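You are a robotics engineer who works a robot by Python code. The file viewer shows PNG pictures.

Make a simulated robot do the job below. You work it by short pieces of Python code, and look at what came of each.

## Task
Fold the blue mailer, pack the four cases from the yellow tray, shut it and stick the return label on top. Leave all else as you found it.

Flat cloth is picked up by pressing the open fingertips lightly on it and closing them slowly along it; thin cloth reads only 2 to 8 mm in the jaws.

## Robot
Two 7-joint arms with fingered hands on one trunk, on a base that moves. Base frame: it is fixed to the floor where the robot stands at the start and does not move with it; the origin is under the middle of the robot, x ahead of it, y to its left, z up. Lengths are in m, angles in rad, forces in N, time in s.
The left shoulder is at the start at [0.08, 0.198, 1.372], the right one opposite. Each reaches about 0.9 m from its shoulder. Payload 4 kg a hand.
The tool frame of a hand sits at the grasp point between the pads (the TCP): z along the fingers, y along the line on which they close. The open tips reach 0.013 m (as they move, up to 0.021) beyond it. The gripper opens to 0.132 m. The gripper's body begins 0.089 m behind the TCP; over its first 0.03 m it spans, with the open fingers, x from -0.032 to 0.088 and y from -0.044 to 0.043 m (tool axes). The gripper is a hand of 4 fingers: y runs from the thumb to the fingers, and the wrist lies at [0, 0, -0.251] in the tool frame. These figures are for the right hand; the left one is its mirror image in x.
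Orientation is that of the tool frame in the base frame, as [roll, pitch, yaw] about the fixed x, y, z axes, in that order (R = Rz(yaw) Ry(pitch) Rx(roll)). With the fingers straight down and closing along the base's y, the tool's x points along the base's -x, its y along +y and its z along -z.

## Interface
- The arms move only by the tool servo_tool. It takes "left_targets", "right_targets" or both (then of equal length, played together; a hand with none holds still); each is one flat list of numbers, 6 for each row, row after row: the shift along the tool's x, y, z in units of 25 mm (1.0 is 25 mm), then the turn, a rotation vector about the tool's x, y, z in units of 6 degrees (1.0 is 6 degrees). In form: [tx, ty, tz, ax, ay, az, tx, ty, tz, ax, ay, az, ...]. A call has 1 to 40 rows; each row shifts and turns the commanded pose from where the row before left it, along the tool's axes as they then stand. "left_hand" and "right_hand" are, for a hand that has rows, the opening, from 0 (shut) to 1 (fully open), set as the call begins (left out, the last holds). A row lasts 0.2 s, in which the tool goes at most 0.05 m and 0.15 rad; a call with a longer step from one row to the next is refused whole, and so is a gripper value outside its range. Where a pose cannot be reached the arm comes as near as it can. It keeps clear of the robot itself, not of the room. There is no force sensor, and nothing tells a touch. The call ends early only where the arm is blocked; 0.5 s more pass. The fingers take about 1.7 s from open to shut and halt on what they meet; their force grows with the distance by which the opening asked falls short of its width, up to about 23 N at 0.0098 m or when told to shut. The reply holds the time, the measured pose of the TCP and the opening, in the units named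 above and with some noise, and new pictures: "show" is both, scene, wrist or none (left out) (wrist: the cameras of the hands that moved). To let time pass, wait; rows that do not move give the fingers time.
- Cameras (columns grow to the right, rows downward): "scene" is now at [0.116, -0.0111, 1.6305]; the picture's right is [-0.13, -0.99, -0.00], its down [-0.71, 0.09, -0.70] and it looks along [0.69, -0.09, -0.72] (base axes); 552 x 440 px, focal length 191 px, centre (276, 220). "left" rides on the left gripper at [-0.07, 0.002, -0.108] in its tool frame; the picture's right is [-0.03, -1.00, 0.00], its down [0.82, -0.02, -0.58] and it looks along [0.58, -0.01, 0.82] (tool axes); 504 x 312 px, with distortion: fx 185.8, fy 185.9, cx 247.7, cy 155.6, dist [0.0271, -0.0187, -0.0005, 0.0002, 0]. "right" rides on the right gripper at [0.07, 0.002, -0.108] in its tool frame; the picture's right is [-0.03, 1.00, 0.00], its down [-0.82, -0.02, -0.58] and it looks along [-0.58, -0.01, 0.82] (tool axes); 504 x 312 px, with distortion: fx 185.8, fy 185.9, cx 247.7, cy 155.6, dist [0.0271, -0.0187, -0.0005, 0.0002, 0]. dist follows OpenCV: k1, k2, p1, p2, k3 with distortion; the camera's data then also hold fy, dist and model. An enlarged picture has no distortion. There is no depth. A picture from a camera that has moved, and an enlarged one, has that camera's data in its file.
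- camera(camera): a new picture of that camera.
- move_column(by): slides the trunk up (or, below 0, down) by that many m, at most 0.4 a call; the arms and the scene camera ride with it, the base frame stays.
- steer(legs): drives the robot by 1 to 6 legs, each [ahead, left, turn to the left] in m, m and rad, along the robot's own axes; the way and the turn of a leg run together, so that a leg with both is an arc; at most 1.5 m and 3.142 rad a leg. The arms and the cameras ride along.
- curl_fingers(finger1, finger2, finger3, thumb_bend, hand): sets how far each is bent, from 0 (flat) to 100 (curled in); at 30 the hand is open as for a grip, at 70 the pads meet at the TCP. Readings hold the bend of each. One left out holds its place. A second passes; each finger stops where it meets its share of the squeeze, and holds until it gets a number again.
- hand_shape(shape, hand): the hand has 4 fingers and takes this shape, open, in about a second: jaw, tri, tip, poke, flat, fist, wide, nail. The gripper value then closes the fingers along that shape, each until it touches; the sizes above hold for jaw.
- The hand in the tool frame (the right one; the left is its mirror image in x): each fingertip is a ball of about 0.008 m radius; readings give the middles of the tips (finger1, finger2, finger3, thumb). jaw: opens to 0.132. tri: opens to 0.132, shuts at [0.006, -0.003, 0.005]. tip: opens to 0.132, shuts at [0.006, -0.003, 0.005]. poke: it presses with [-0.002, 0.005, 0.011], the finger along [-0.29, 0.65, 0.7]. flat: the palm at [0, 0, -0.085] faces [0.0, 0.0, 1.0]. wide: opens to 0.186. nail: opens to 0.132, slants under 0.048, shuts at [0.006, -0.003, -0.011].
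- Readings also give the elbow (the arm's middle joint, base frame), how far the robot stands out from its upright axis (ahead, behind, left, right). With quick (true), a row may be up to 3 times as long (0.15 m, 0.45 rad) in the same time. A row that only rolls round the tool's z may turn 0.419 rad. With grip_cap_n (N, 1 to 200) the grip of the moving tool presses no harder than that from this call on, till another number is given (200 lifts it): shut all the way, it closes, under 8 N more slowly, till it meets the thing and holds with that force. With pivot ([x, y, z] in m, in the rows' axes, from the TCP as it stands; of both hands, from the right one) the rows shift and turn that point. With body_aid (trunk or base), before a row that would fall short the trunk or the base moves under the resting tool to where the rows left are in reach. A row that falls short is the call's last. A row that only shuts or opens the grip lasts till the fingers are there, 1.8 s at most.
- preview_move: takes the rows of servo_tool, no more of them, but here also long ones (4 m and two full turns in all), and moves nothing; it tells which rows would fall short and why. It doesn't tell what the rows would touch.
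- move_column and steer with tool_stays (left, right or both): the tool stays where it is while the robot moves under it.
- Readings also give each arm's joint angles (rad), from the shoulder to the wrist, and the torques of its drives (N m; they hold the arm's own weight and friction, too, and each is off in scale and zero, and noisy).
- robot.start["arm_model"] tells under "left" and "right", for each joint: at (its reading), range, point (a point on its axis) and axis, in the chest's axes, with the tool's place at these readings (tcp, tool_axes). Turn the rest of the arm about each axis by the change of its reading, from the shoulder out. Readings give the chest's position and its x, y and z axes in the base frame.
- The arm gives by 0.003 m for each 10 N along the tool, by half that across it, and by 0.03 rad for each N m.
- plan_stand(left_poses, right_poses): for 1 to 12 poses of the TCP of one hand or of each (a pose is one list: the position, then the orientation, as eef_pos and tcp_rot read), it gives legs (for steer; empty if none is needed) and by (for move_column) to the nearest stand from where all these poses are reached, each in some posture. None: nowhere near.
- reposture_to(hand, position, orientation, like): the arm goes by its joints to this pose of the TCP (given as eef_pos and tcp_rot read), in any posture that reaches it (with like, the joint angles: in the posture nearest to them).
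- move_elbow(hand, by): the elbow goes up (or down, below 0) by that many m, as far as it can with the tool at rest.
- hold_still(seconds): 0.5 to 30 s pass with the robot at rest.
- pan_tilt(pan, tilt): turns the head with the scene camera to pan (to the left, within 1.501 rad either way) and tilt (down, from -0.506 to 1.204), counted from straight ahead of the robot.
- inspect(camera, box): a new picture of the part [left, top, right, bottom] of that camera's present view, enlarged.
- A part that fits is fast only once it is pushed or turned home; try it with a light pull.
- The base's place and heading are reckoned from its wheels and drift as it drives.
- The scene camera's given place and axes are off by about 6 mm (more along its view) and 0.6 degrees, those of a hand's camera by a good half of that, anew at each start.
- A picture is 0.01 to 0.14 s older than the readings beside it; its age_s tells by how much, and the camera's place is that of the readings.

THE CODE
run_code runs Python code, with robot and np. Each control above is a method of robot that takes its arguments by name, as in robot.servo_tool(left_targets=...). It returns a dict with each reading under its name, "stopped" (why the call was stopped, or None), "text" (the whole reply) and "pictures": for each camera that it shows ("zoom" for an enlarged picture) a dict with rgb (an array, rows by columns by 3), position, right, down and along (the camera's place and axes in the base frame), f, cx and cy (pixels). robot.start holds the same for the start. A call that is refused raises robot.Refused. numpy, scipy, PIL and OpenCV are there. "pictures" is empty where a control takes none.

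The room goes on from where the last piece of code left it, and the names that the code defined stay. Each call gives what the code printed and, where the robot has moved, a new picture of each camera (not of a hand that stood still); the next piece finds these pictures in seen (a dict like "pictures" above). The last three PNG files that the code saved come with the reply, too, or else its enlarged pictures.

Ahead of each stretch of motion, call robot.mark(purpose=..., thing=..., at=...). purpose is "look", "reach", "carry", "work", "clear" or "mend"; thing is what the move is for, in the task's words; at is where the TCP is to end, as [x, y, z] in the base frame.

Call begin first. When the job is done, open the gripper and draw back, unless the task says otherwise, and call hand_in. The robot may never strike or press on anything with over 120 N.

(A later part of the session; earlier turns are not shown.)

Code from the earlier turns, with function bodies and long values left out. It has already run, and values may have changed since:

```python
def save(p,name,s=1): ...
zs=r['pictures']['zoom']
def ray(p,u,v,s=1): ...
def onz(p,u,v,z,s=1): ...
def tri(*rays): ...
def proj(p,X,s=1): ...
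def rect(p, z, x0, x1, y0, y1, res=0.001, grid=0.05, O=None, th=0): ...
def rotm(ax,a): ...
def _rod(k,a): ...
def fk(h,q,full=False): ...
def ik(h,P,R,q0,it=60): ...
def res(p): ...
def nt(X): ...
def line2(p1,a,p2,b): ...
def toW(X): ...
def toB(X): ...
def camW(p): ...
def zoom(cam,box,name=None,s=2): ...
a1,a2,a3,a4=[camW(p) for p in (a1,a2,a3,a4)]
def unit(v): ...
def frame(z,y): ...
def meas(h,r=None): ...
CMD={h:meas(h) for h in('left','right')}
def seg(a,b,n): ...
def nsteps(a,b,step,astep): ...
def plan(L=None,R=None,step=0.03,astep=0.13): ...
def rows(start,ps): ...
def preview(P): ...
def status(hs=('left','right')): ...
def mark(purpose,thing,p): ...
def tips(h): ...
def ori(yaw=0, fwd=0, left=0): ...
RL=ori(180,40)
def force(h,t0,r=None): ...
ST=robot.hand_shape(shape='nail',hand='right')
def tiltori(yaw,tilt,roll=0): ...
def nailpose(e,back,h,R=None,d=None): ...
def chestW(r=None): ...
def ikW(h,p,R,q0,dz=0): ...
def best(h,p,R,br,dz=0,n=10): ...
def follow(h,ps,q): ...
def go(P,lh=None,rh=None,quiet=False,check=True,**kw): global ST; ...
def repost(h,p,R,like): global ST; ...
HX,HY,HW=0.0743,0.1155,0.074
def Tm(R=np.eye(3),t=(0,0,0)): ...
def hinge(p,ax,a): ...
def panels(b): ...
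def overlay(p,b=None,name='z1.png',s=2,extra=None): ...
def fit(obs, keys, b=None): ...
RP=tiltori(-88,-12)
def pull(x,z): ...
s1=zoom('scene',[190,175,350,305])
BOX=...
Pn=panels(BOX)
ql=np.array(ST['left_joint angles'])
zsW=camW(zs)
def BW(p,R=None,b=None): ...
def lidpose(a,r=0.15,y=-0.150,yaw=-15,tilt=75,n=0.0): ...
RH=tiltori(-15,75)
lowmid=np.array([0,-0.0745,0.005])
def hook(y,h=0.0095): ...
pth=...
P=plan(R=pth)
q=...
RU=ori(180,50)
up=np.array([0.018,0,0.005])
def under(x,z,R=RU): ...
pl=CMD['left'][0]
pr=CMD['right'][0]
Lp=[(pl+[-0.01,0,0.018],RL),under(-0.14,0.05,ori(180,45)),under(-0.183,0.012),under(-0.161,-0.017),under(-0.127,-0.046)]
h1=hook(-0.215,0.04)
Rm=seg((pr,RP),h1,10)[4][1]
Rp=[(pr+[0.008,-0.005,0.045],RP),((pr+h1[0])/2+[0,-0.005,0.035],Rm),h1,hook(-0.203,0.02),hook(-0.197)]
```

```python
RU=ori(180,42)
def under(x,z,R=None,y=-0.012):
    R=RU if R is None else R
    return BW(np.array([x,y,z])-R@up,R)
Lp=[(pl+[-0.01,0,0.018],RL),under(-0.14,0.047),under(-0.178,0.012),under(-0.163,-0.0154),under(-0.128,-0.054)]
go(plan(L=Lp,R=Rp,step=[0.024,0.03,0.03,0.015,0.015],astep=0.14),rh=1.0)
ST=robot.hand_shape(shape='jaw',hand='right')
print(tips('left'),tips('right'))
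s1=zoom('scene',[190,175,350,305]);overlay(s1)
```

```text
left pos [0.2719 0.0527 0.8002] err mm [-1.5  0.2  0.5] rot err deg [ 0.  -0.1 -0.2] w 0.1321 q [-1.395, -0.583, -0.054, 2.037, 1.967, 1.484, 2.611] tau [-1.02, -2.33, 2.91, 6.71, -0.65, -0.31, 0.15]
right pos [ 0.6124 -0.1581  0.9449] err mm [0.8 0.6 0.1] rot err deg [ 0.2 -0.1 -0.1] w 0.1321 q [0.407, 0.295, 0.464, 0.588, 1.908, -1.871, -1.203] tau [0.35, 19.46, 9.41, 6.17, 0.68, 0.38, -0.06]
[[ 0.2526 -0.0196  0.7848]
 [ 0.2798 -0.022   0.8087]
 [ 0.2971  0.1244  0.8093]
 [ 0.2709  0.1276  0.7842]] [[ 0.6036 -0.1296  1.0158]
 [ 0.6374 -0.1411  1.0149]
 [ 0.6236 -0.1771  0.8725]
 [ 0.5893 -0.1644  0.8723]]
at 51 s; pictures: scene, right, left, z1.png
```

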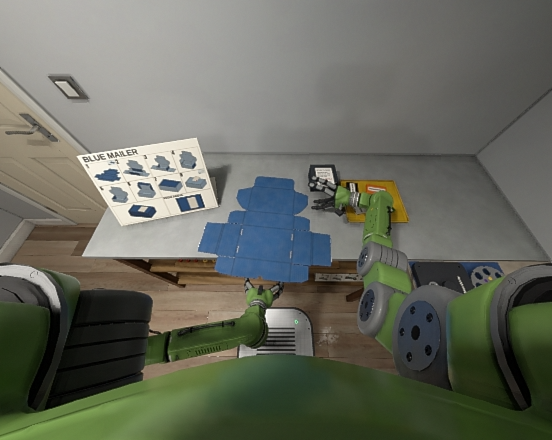

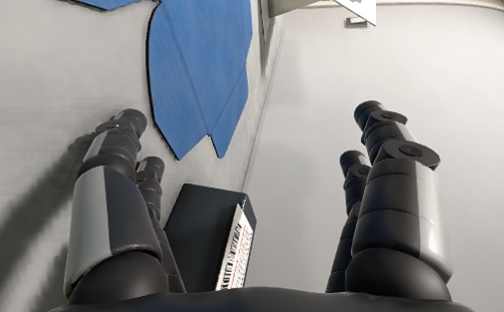

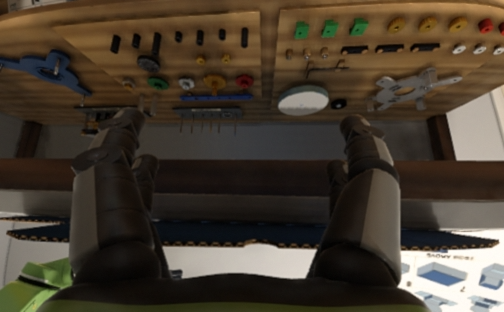

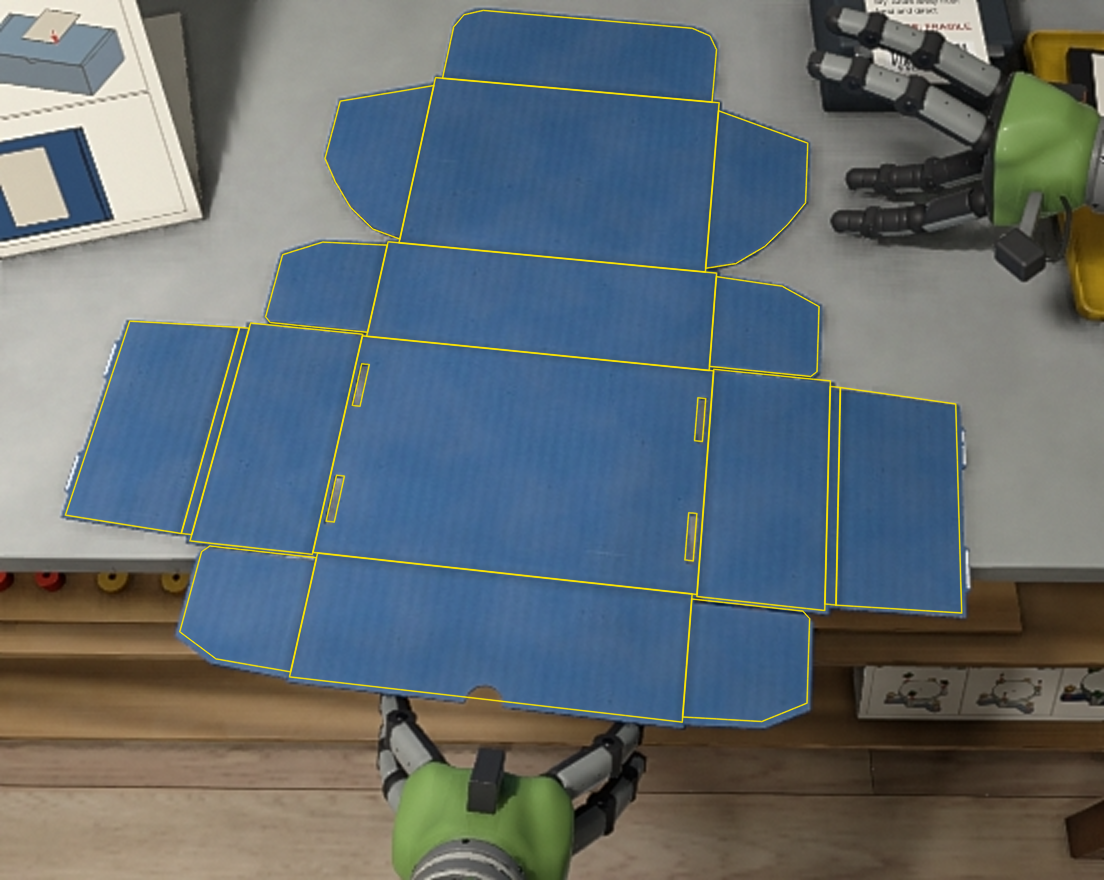

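```python
w=under(-0.112,0.035)
mark('work','blue mailer',w[0])
go(plan(L=[under(-0.124,-0.035),w],step=0.012))
s1=zoom('scene',[190,175,350,305],'z1.png');c1=zoom('right',[60,0,330,200],'z2.png')
```

```text
left pos [0.2872 0.0533 0.8883] err mm [-2.2  2.6 -0.4] rot err deg [-0.  -0.1 -0.3] w 0.1321 q [-1.286, -0.682, 0.07, 2.279, 1.963, 1.653, 2.276] tau [-0.87, -1.31, 3.76, 6.82, -0.76, -0.47, 0.16]
at 53 s; pictures: scene, left, z1.png, z2.png
```

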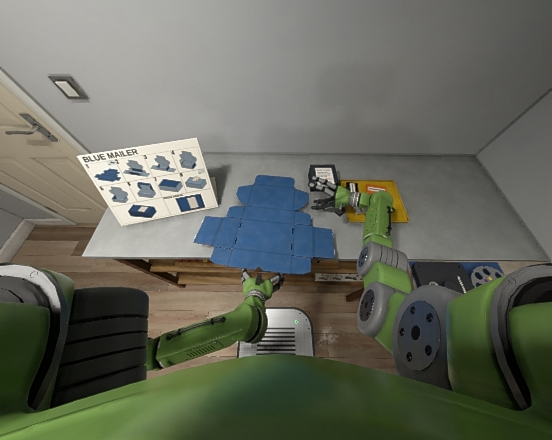

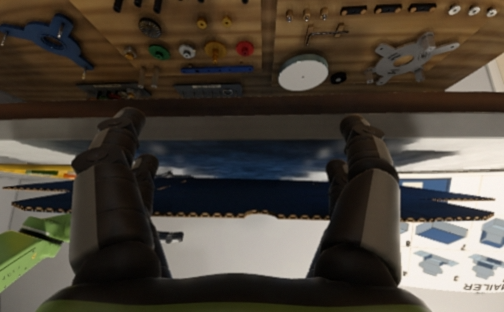

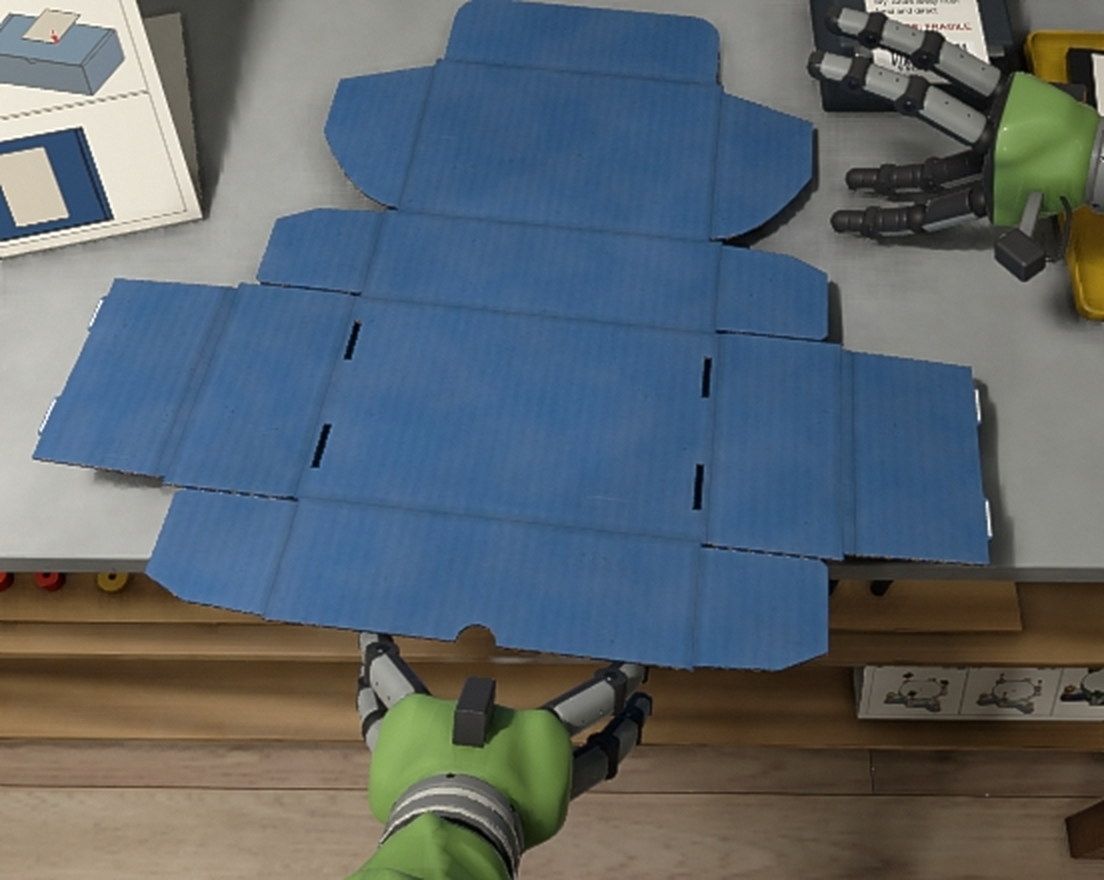

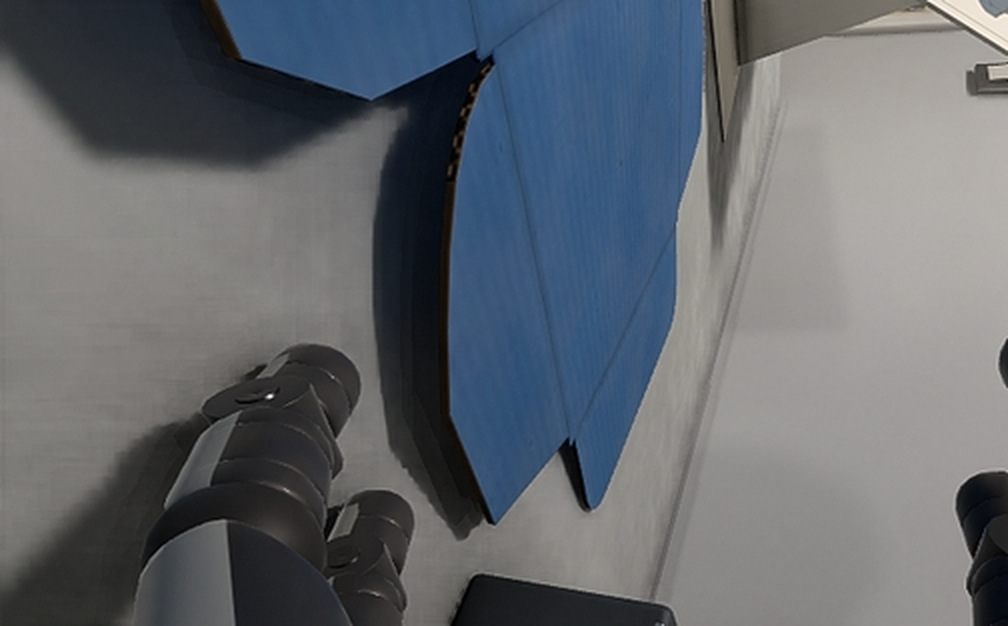

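```python
for nm,a,b in(('f4',(811,181),(449,413)),('f5',(812,123),(494,524)),('ear',(827,271),(240,59)),('lidc',(722,87),(569,440))):print(nm,tri(ray(s1,*a,2),ray(c1,*b,2)))
b2=fit([(s1,'iL',1,34,457),(s1,'iL',2,115,279),(s1,'Lid',1,722,87),(s1,'Lid',2,438,59),(s1,'iR',1,988,562),(s1,'iR',2,971,367),(s1,'fR',5,812,123),(s1,'fL',5,341,78),(s1,'F',1,693,668),(s1,'F',2,263,617),(c1,'fR',4,449,413),(c1,'fR',5,494,524),(c1,'eBR',3,240,59)],['x','y','z','yaw','pitch','F','B','Lid','oR','oL'])
print(panels(b2)['F'],tips('left'))
```

```text
f4 (array([ 0.6154, -0.148 ,  0.8816]), [0.001, 0.001])
f5 (array([ 0.6676, -0.1534,  0.8764]), [0.0004, 0.0004])
ear (array([ 0.5368, -0.1503,  0.8893]), [0.0006, 0.0006])
lidc (array([ 0.7028, -0.0914,  0.8722]), [0.0012, 0.0012])
{'x': 0.4292, 'y': 0.0463, 'z': 0.9104, 'yaw': -6.7487, 'pitch': -10.0531, 'F': -0.8096, 'B': 2.2224, 'Lid': 1.8383, 'oR': -0.3943, 'oL': 0.1145} res mm [ 0.3 -0.3  1.2 -0.3  0.  -1.4 -0.7  0.4 -0.3  0.1 -0.9 -0.6 -0.2 -0.2 -0.3  1.3 -0.6 -0.9  1.7  0.  -0.3  0.6 -0.4  1.3  0.7 -2.5]
[[ 0.3433 -0.0569  0.9234]
 [ 0.2708 -0.0483  0.9353]
 [ 0.2973  0.1753  0.9353]
 [ 0.3698  0.1668  0.9234]] [[ 0.268  -0.0193  0.8726]
 [ 0.2952 -0.0217  0.8965]
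 [ 0.3125  0.1246  0.8971]
 [ 0.2864  0.1279  0.872 ]]
at 53 s; pictures: none, as the robot has not moved
```

```python
w=under(-0.100,0.08)
mark('work','blue mailer',w[0]);go(plan(L=[w],step=0.012),quiet=True)
def hook(y,h=0.0095,dx=0.007): return BW(np.array([HX+0.15+dx-(-0.15-y)*0.268,y,h])-RH@lowmid,RH)
mark('reach','blue mailer lid',hook(-0.148)[0])
go(plan(R=[hook(-0.148)],step=0.012));print(tips('right'))
s1=zoom('scene',[190,165,350,295],'z1.png');c1=zoom('right',[60,0,330,200],'z2.png')
```

```text
right pos [ 0.6367 -0.1118  0.9463] err mm [-0.5  0.5  1.5] rot err deg [ 0.1 -0.1 -0. ] w 0.1321 q [0.298, 0.347, 0.417, 0.572, 1.866, -1.73, -1.251] tau [-0.3, 19.72, 9.15, 6.51, 0.71, 0.45, -0.07]
[[ 0.628  -0.0831  1.0169]
 [ 0.6619 -0.0946  1.0161]
 [ 0.648  -0.1308  0.8738]
 [ 0.6137 -0.1182  0.8735]]
at 56 s; pictures: scene, right, left, z1.png, z2.png
```

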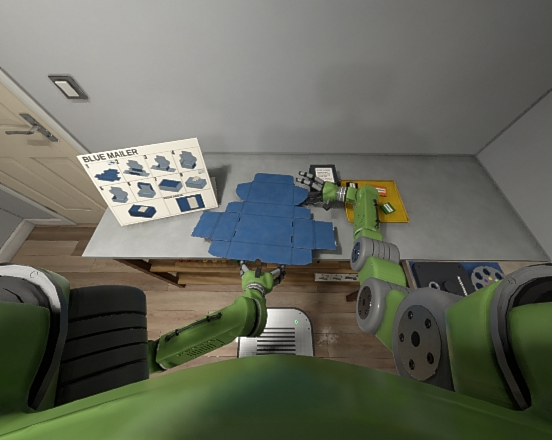

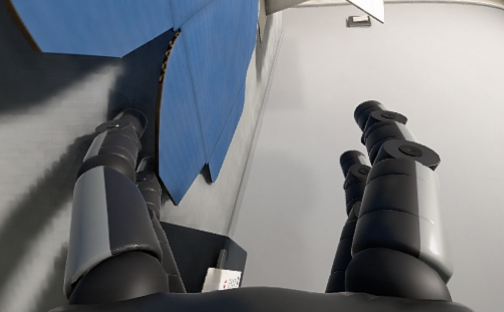

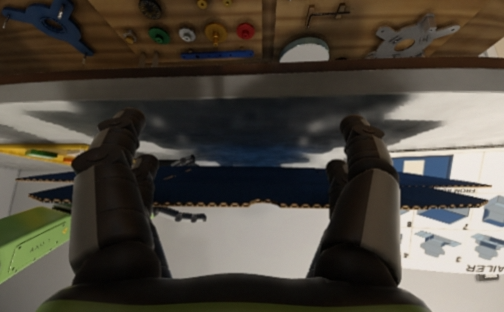

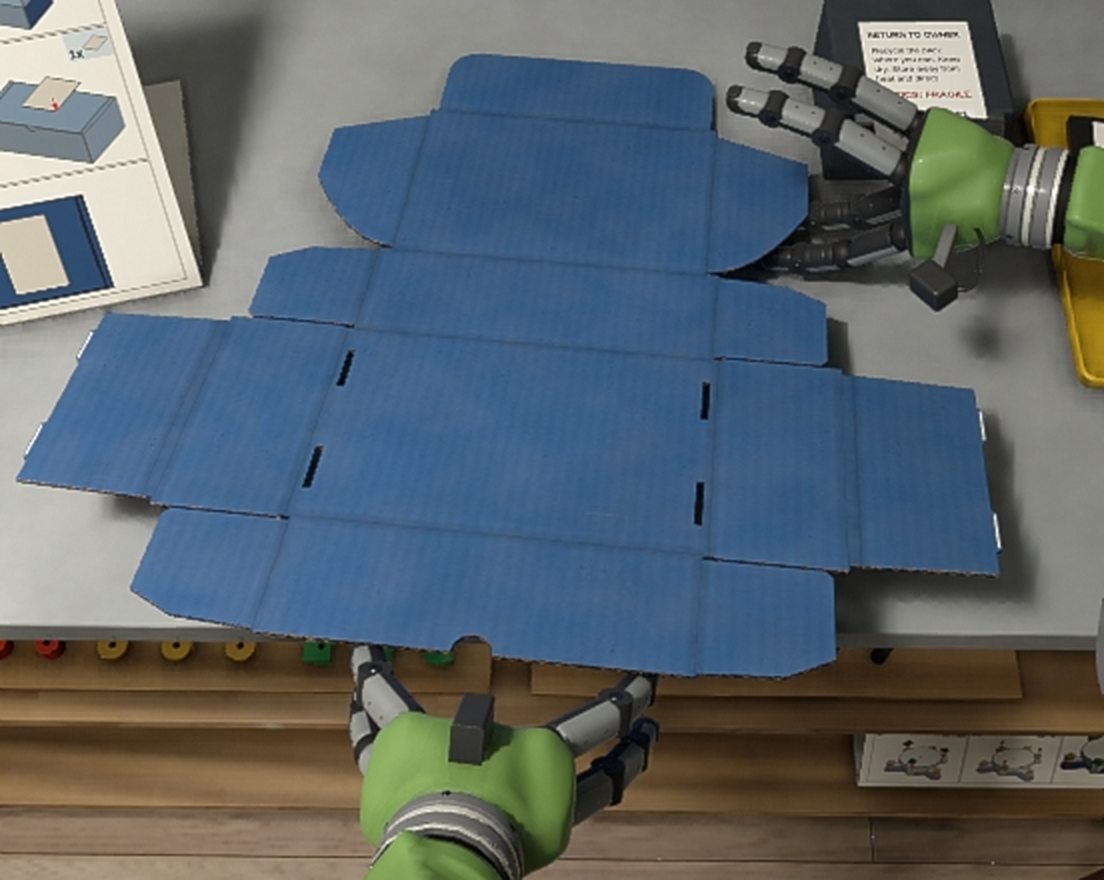

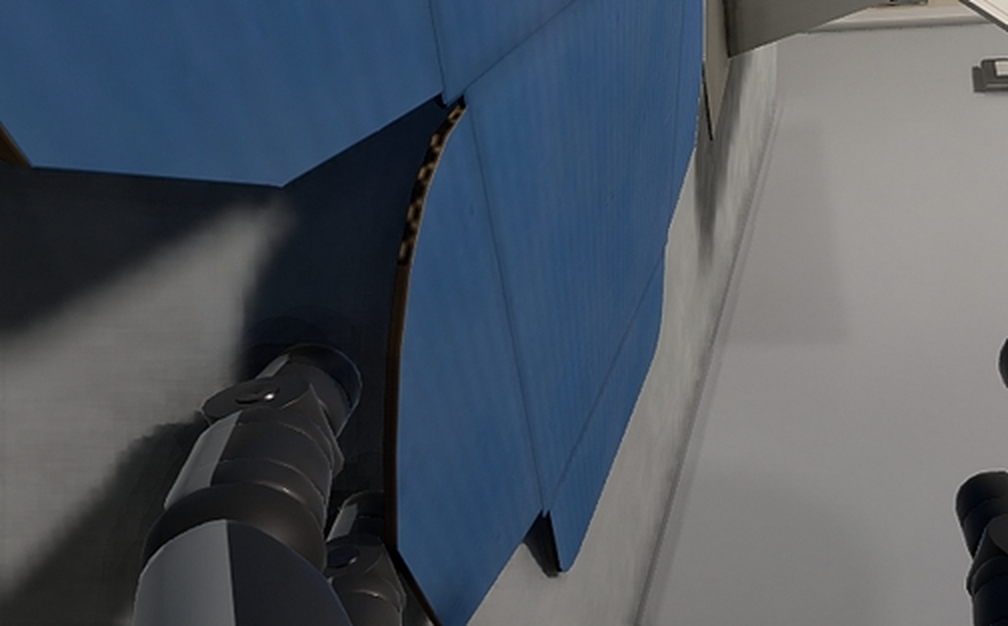

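```python
Lp=[under(-0.112,0.035),under(-0.124,-0.035),under(-0.130,-0.066),under(-0.167,-0.025),under(-0.178,0.012),under(-0.14,0.052),under(-0.03,0.072,ori(180,40))]
mark('reach','blue mailer',Lp[-1][0])
go(plan(L=Lp,step=[0.018,0.015,0.015,0.02,0.025,0.03,0.035]))
s1=zoom('scene',[190,165,350,295],'z1.png');c1=zoom('right',[60,0,330,200],'z2.png')
```

```text
left pos [0.3733 0.0445 0.9242] err mm [ 2.8  3.2 -2.1] rot err deg [ 0.  -0.1 -0.3] w 0.1321 q [-0.813, -0.55, 0.199, 2.238, 2.231, 1.59, 1.777] tau [-1.1, 0.39, 5.2, 7.15, -0.43, -0.67, 0.14]
at 61 s; pictures: scene, left, z1.png, z2.png
```

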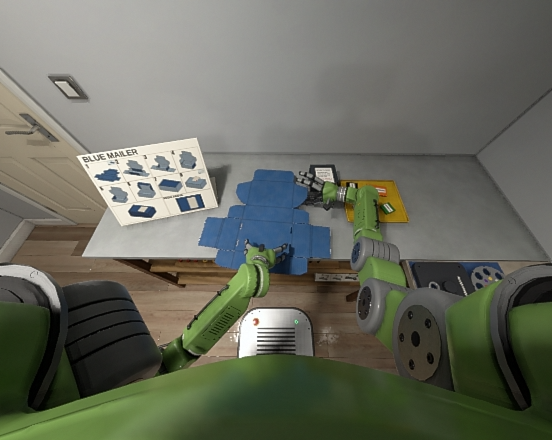

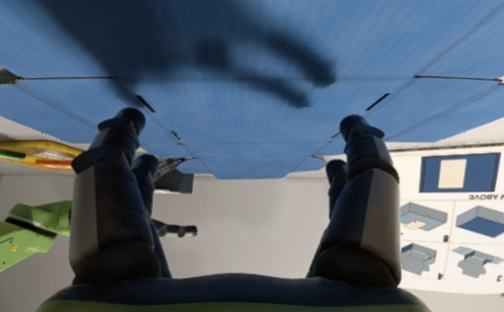

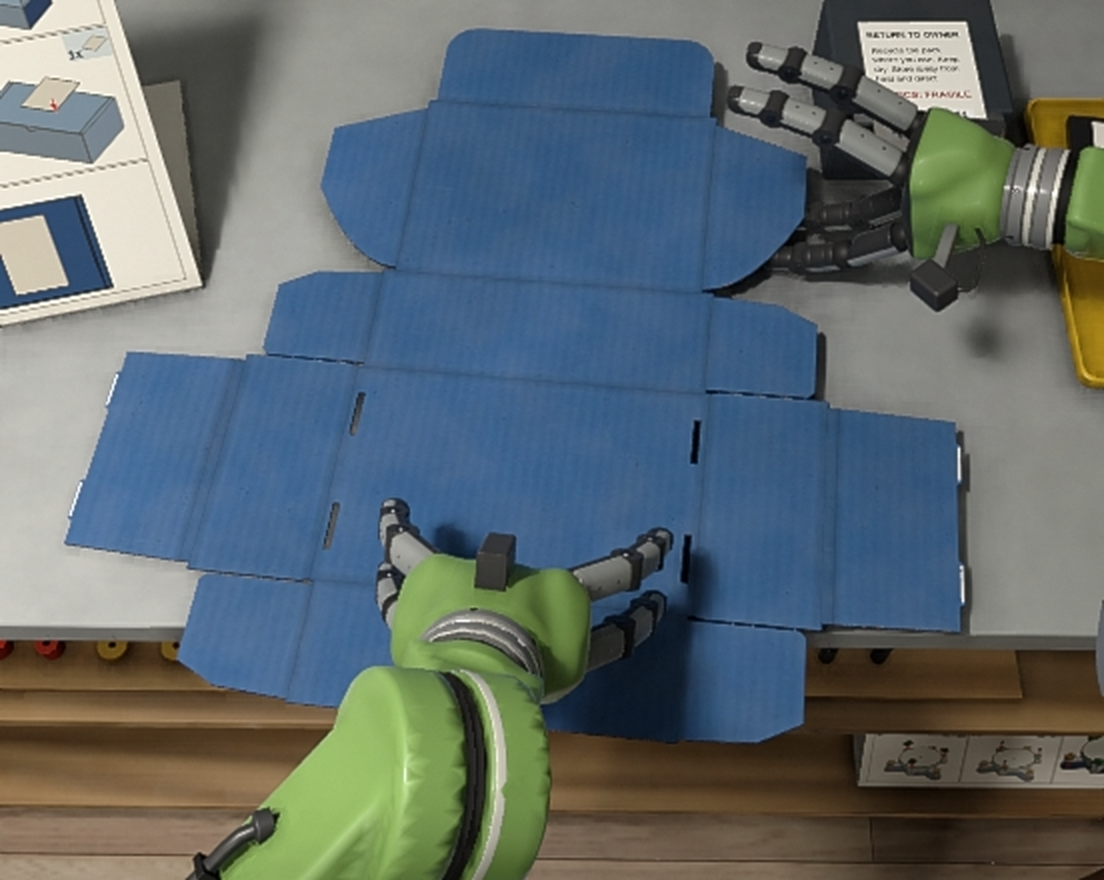

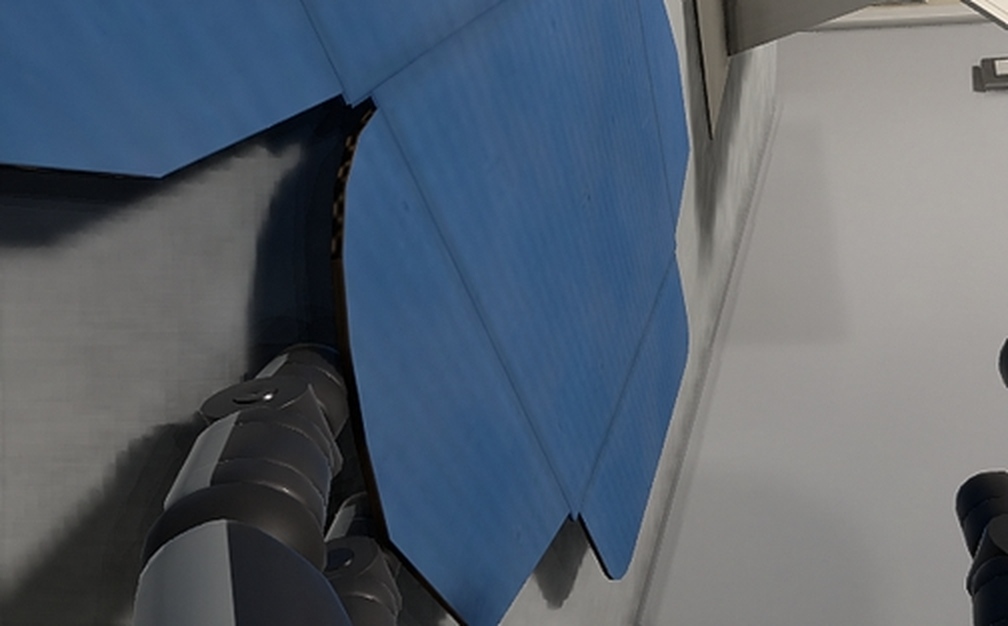

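```python
BOX=fit([(s1,'iL',1,66,542),(s1,'iL',2,127,352),(s1,'F',2,288,702),(s1,'floor',2,363,365),(s1,'floor',0,690,617),(s1,'floor',1,706,391)],['x','y','yaw'])
def hold(x,y=0,dz=0,pitch=40):
    return BW([x+0.018*np.cos(np.radians(pitch))-0.005*np.sin(np.radians(pitch)),y,0.008+0.018*np.sin(np.radians(pitch))+0.005*np.cos(np.radians(pitch))+dz],ori(180,pitch))
mark('reach','blue mailer',hold(-0.012)[0])
go(plan(L=[hold(-0.012,0,0.015),hold(-0.012,0,-0.006)],step=[0.02,0.005]));print(tips('left'))
s1=zoom('scene',[190,165,350,295],'z1.png');c1=zoom('right',[60,0,330,200],'z2.png')
```

```text
{'x': 0.4474, 'y': 0.0515, 'yaw': -6.073} res mm [ 1.2  0.2  1.6  1.4  1.3 -3.5 -3.   1.  -0.3 -2.1 -1.   4.4]
left pos [0.4468 0.0505 0.8861] err mm [ 0.8 -1.2  6.7] rot err deg [-0.4 -0.6 -0.3] w 0.1321 q [-0.572, -0.379, 0.155, 2.025, 2.435, 1.375, 1.676] tau [-0.7, -1.61, 1.2, 1.87, 0.86, 1.1, 0.02]
[[ 0.4279 -0.0223  0.8712]
 [ 0.4557 -0.0244  0.8943]
 [ 0.4717  0.1221  0.894 ]
 [ 0.4447  0.1258  0.8696]]
at 63 s; pictures: scene, left, z1.png, z2.png
```

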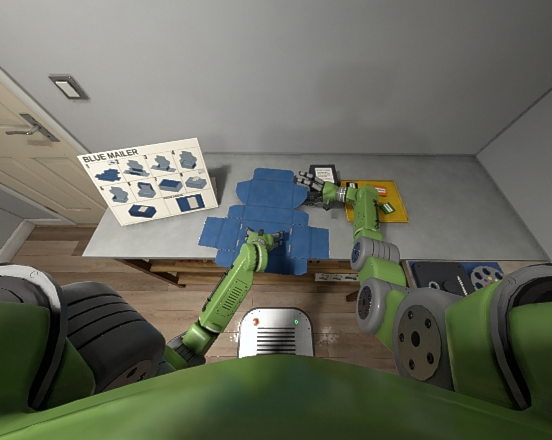

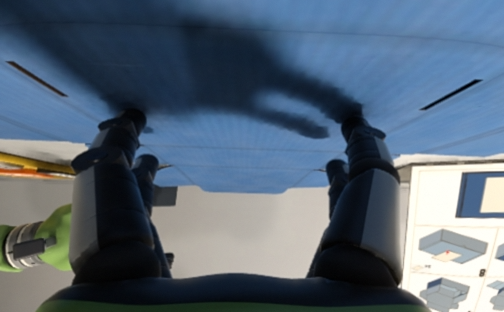

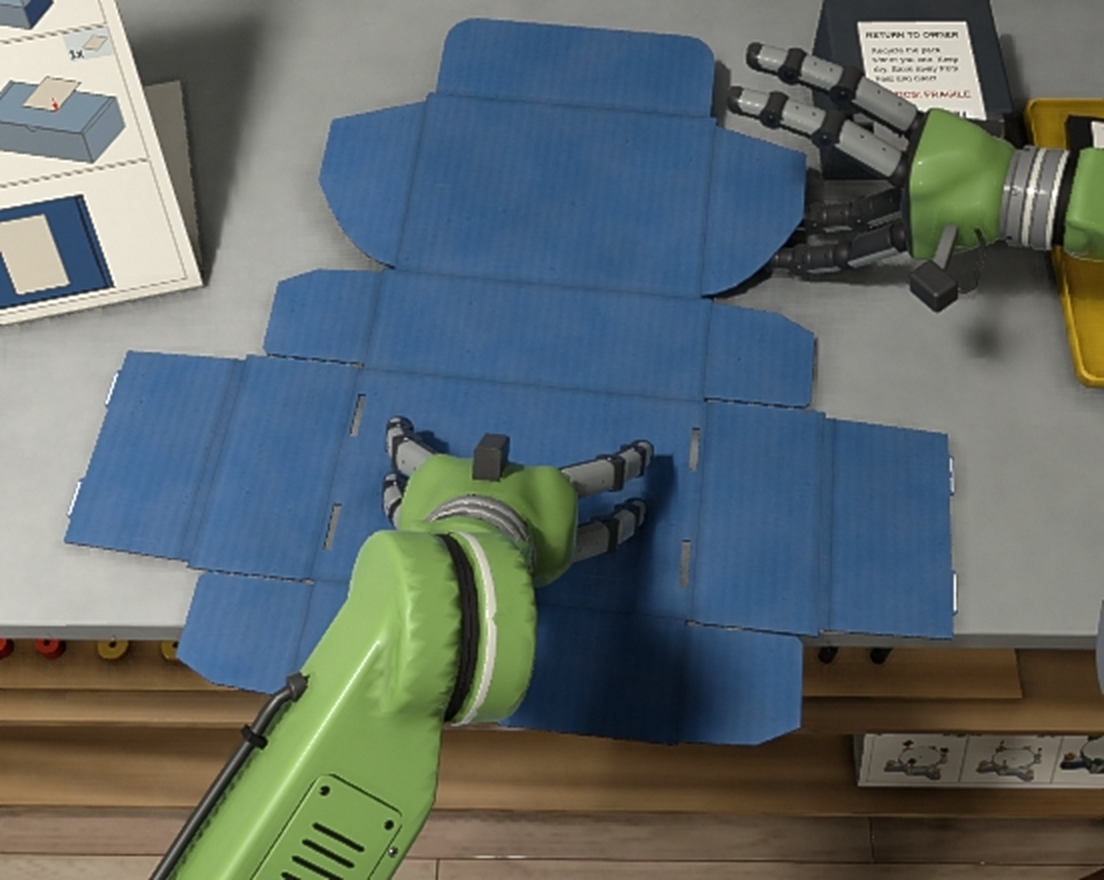

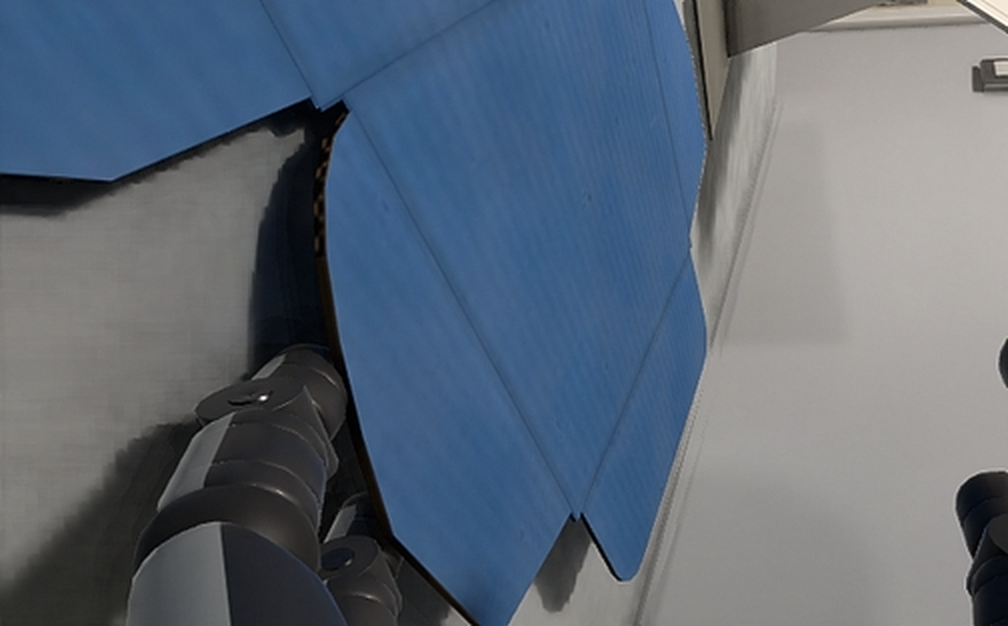

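```python
BOX=fit([(s1,'iL',1,66,542),(s1,'iL',2,127,351),(s1,'F',2,288,702),(s1,'floor',2,363,365),(s1,'floor',0,688,621),(s1,'floor',1,706,400),(s1,'iR',1,951,638),(s1,'iR',2,947,434)],['x','y','yaw'])
tauR=np.array(ST['right_joint torques'])
pr,Rr=CMD['right']
w1=(pr+Rr[:,2]*0.016+[0.002,0,0.008],Rr)
mark('work','blue mailer back wall',lidpose(33,r=0.16,y=-0.140,yaw=-8,tilt=80)[0])
go(plan(R=[w1],step=0.008),quiet=True)
w2=lidpose(33,r=0.16,y=-0.140,yaw=-8,tilt=80);print(w1[0],w2[0])
go({'right':seg(w1,w2,8)},rh=0.05);print(tips('right'),force('right',tauR))
s1=zoom('scene',[190,150,350,280],'z1.png')
```

```text
{'x': 0.4446, 'y': 0.0512, 'yaw': -6.6502} res mm [ 1.5 -0.3  3.2  2.1  0.1 -2.5 -1.8  2.3  0.4 -1.3 -0.1  1.8 -1.4 -0.6 -2.   0.6]
[ 0.6449 -0.098   0.9486] [ 0.6355 -0.112   0.9491]
right pos [ 0.6355 -0.1128  0.9487] err mm [-0.  -0.8 -0.4] rot err deg [0.2 0.2 0.1] w 0.0677 q [0.316, 0.681, 0.03, 0.394, 2.101, -1.855, -2.018] tau [-1.19, 22.61, 8.77, 5.67, 0.81, -0.03, -0.12]
[[ 0.6185 -0.1102  0.9416]
 [ 0.6478 -0.1177  0.9611]
 [ 0.6782 -0.1217  0.9149]
 [ 0.6478 -0.1123  0.8956]] [ 2.6936 -0.9863 -0.6261]
at 67 s; pictures: scene, right, z1.png
```

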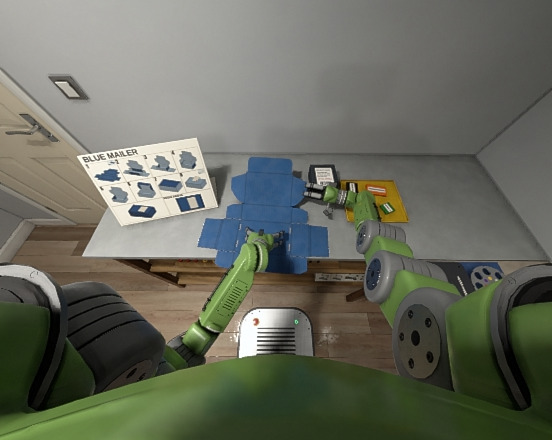

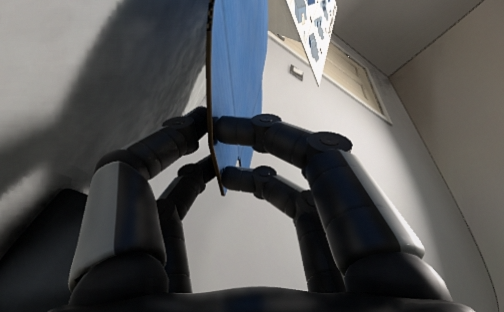

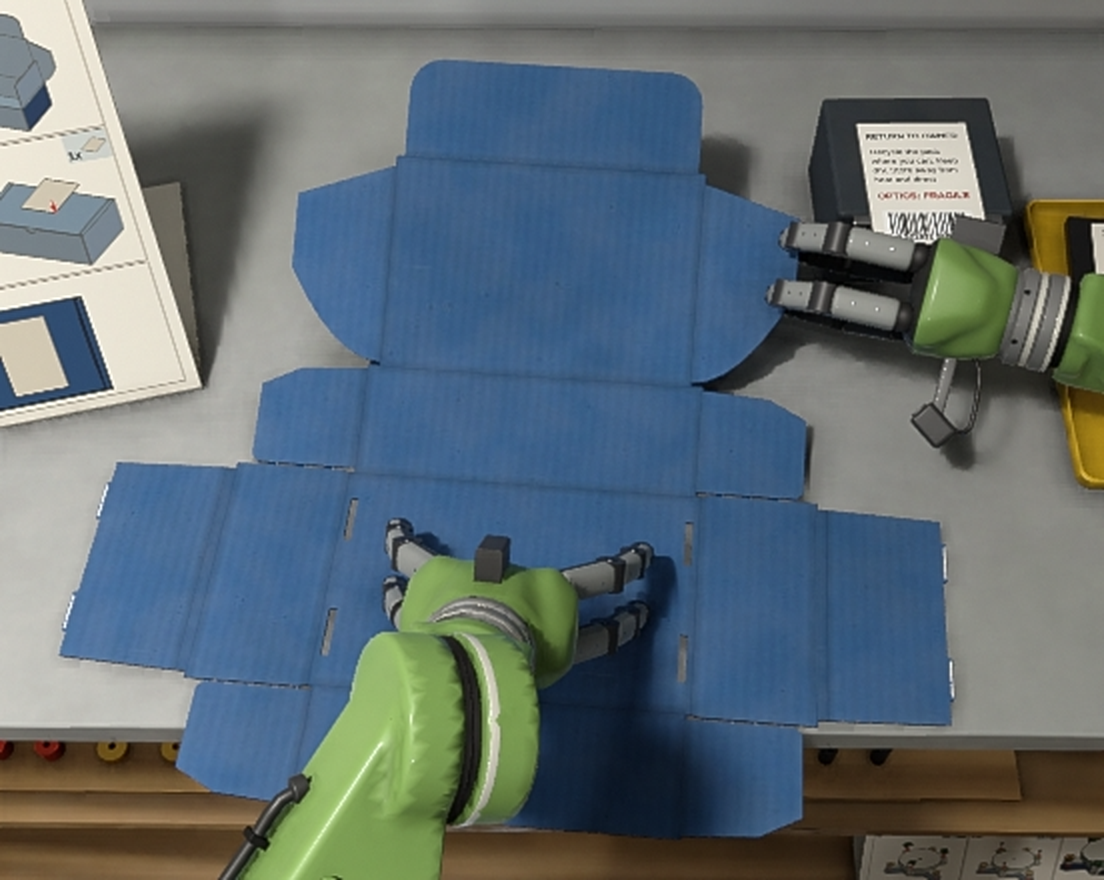

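```python
r=robot.camera(camera='right');print(r['text'][:1500]);print([k for k in r])
c1=zoom('right',[130,60,330,220],'z2.png')
b2=fit([(s1,'Lid',1,705,175),(s1,'Lid',2,397,156),(s1,'fL',5,299,193),(s1,'fL',4,293,262),(s1,'B',1,700,385),(s1,'B',2,368,363),(s1,'eBR',3,806,420),(s1,'eBL',3,262,383),(s1,'fR',5,795,217),(s1,'iL',1,62,654),(s1,'iR',1,951,725),(s1,'iR',2,939,521),(s1,'iL',2,117,463)],['x','y','yaw','B','Lid','fR'])
overlay(s1,b2)
```

```text
taken
['stopped', 'text', 'taken', 'pictures']
{'x': 0.4463, 'y': 0.0534, 'yaw': -4.8509, 'B': 23.463, 'Lid': -0.9434, 'fR': 12.7431} res mm [-0.7  0.   0.7  0.3  0.2 -0.7 -1.1  2.5  0.9  0.6 -1.   0.2 -1.   0.1  0.   0.1  2.5 -0.8  1.  -0.2 -2.5 -1.7 -2.1  0.6  3.   0.6]
at 67 s; pictures: z2.png, z1.png
```

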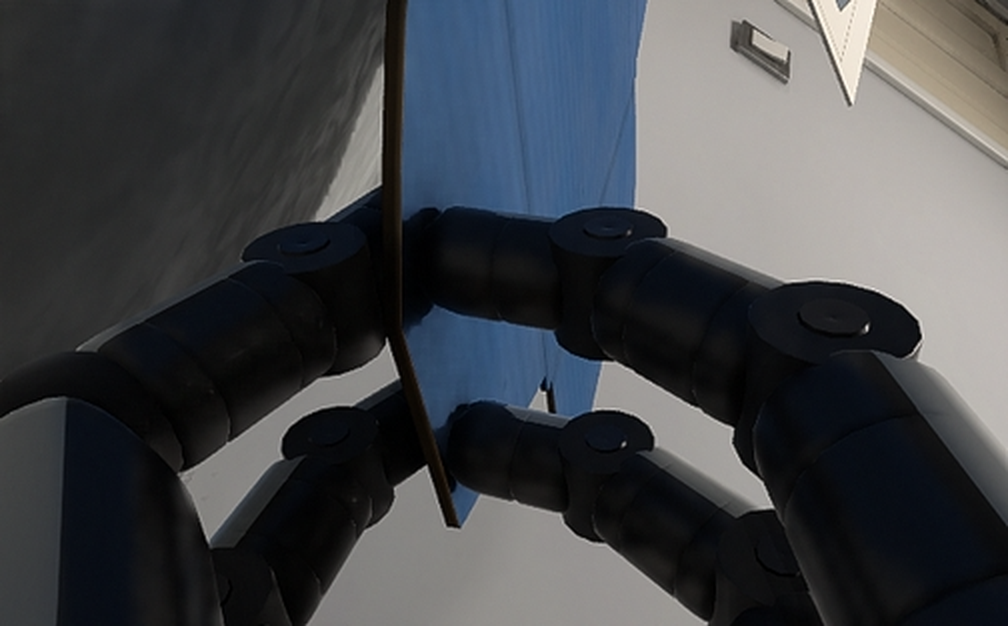

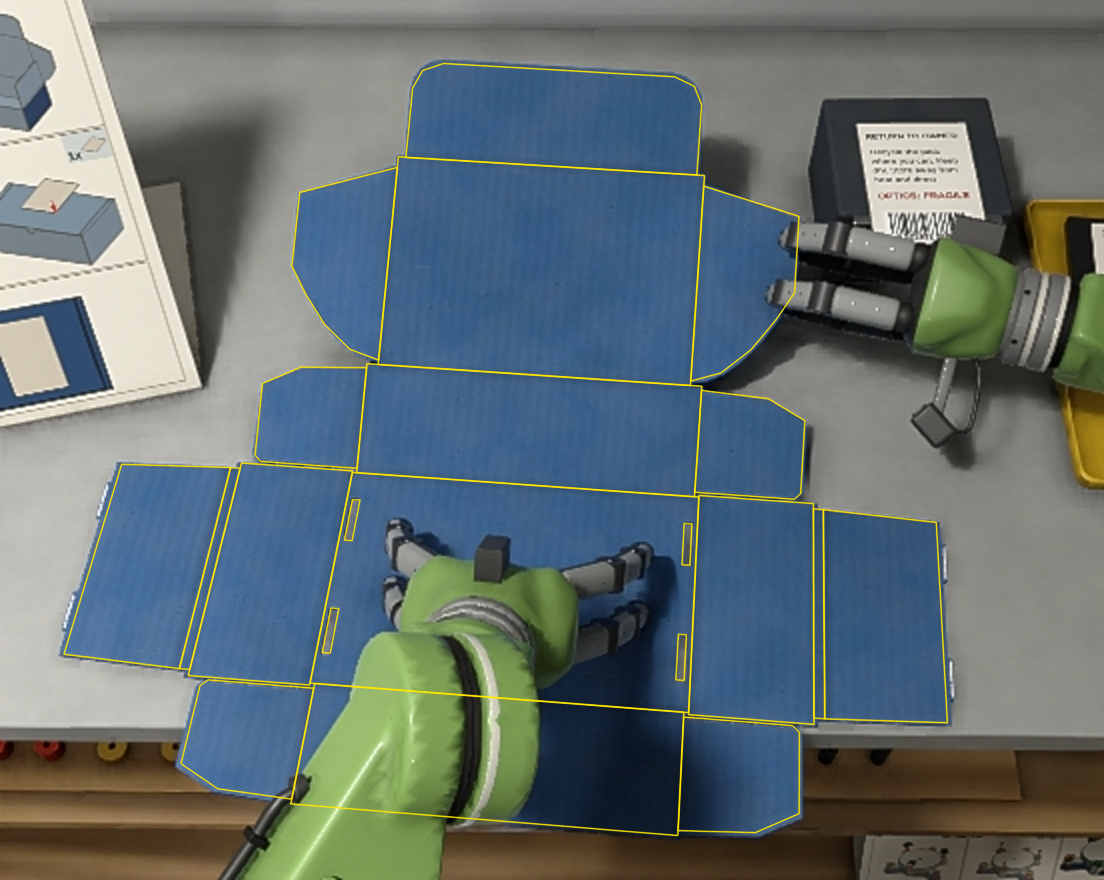

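```python
BOX=b2
p0,R0=CMD['right'];pin=np.array([0,-0.022,0.005]);G0=p0+R0@pin
hp=BW([HX,0,0]);hax=rotm([0,0,1],np.radians(BOX['yaw']))@np.array([0,-1.,0])
def arcpose(d):
    f=min(d/70,1.0);Rh=rotm(hax,np.radians(d))
    R=Rh@R0@rotm([0,1,0],np.radians(28*f))@rotm([0,0,1],np.radians(10*min(d/100,1)))
    return (hp+Rh@(G0-hp)-R@pin,R)
for d in(0,47,97):
    p,R=arcpose(d);print(d,p,(p-0.251*R[:,2]),R[:,0])
P={'right':[arcpose(d) for d in np.linspace(0,100,19)[1:]]};preview(P)
```

```text
0 [ 0.6355 -0.112   0.9491] [ 0.5549 -0.3491  0.967 ] [-0.8088  0.2344 -0.5393]
47 [ 0.5322 -0.103   1.0185] [ 0.4742 -0.3424  1.0669] [-0.3179 -0.1132 -0.9413]
97 [ 0.4029 -0.091   0.9836] [ 0.2994 -0.3171  1.0177] [ 0.3801 -0.3058 -0.8729]
18 rows: every row is in reach
right fingertips at the last pose, as now bent (base frame): [[0.721, -0.185, 0.971], [0.706, -0.177, 1.003], [0.718, -0.167, 1.007], [0.734, -0.177, 0.976]]
at 67 s; pictures: scene, right
```

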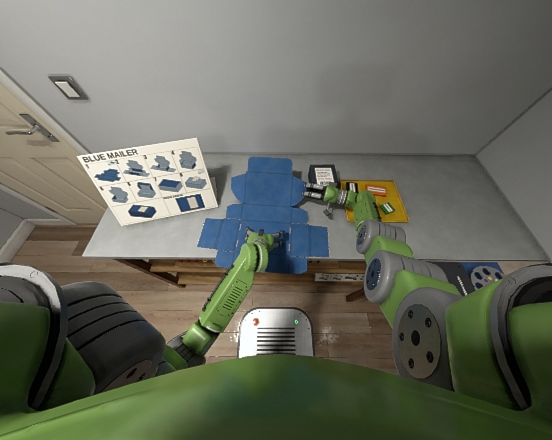

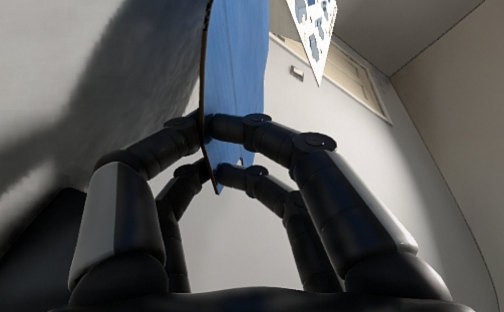

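```python
mark('work','blue mailer back wall',arcpose(97)[0])
go({'right':[arcpose(d) for d in np.linspace(0,45,10)[1:]]});print(ST['right_fingertips'],force('right',tauR))
s1=zoom('scene',[190,150,350,280],'z1.png');c1=zoom('right',[130,60,330,220],'z2.png')
```

```text
right pos [ 0.5366 -0.1044  1.0163] err mm [-1.  -0.9 -1.1] rot err deg [ 0.9 -0.7 -0.8] w 0.024 q [0.358, 0.019, 0.487, 1.138, 2.119, -2.087, -2.07] tau [-2.08, 14.34, 8.08, 6.39, 0.73, -0.18, -0.08]
[[0.0182, -0.0184, -0.0064], [-0.0187, -0.018, -0.0075], [-0.0186, -0.03, 0.0044], [0.0179, -0.0296, 0.0046]] [ 4.002  -5.474   2.2677]
at 70 s; pictures: scene, right, z1.png, z2.png
```

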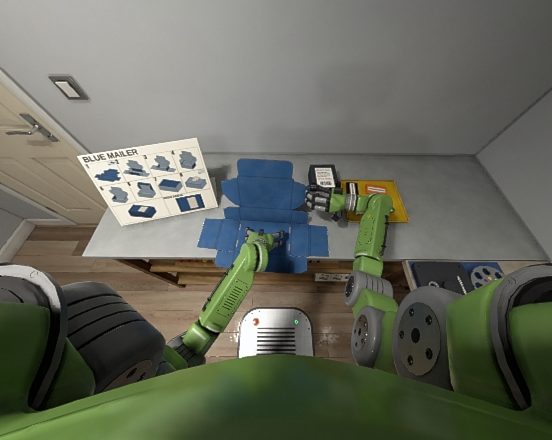

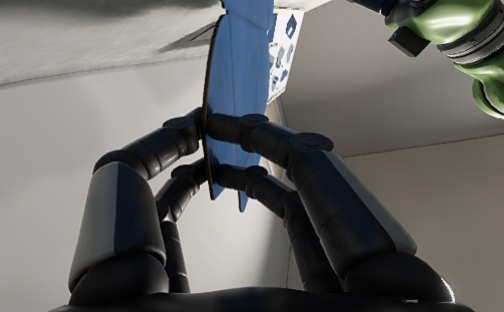

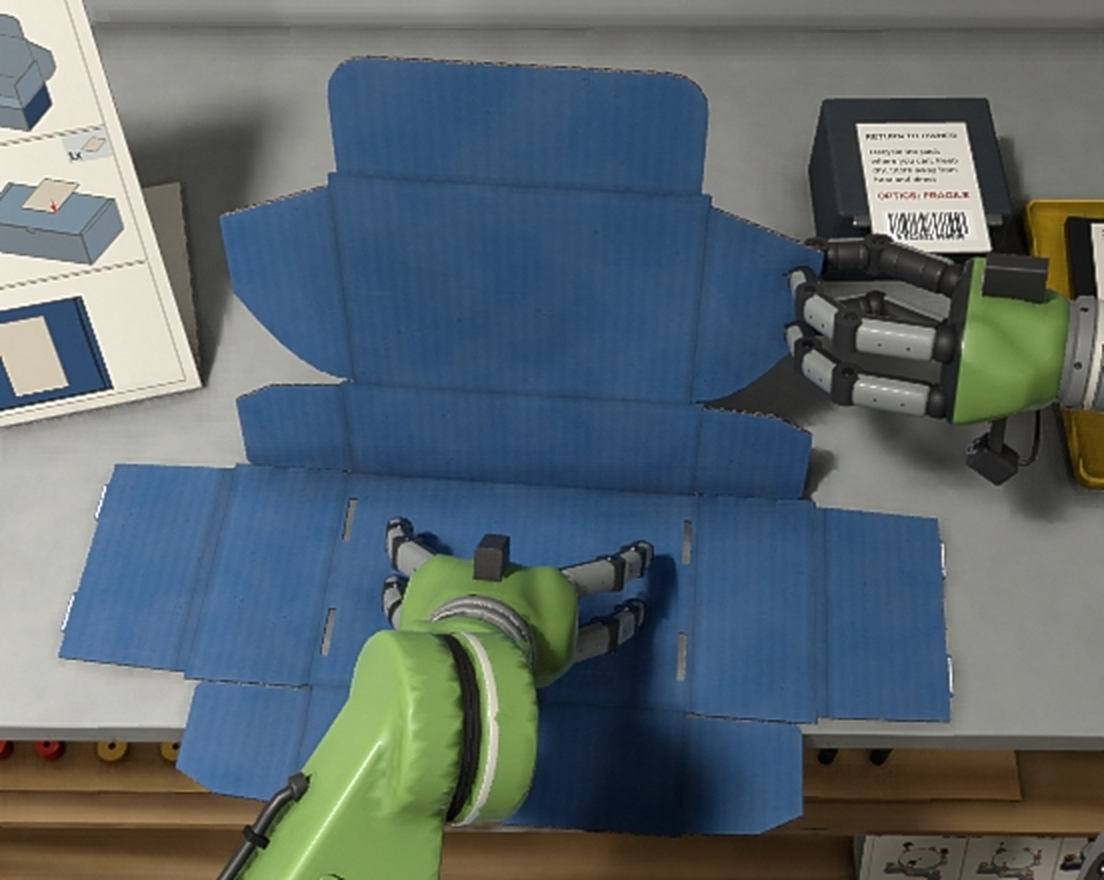

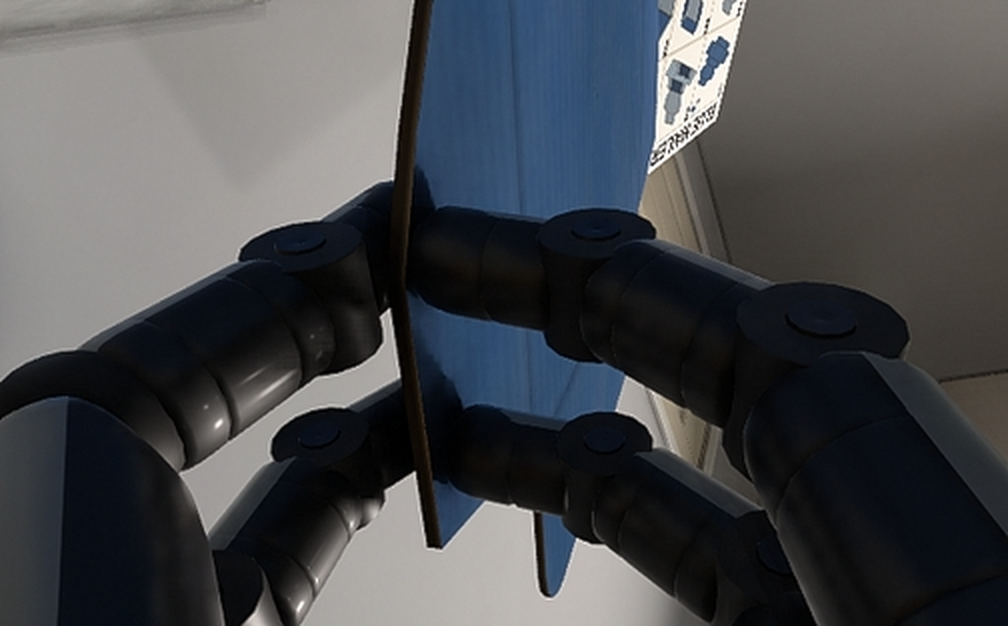

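```python
b2=fit([(s1,'Lid',1,710,196),(s1,'Lid',2,329,173),(s1,'fL',5,220,215),(s1,'fL',4,233,290),(s1,'B',1,704,403),(s1,'B',2,345,381),(s1,'eBR',3,811,434),(s1,'eBL',3,237,397),(s1,'fR',5,823,248),(c1,'fR',5,441,547),(s1,'iL',1,60,656),(s1,'iR',1,950,722),(s1,'iR',2,937,517),(s1,'iL',2,115,464)],['x','y','yaw','B','Lid','fR'],dict(BOX,B=65))
overlay(s1,b2)
```

```text
{'x': 0.4469, 'y': 0.0538, 'yaw': -4.4669, 'B': 68.792, 'Lid': 2.8284, 'fR': 2.93} res mm [-1.2  0.   0.2  1.   1.2 -0.2  2.3  0.5 -1.9  0.4 -0.8  0.3 -1.4  0.   1.6  0.7 -1.5  2.5 -1.4  0.7  1.7 -0.2 -2.4 -2.2 -2.2  1.1  2.9  1. ]
at 70 s; pictures: z1.png
```

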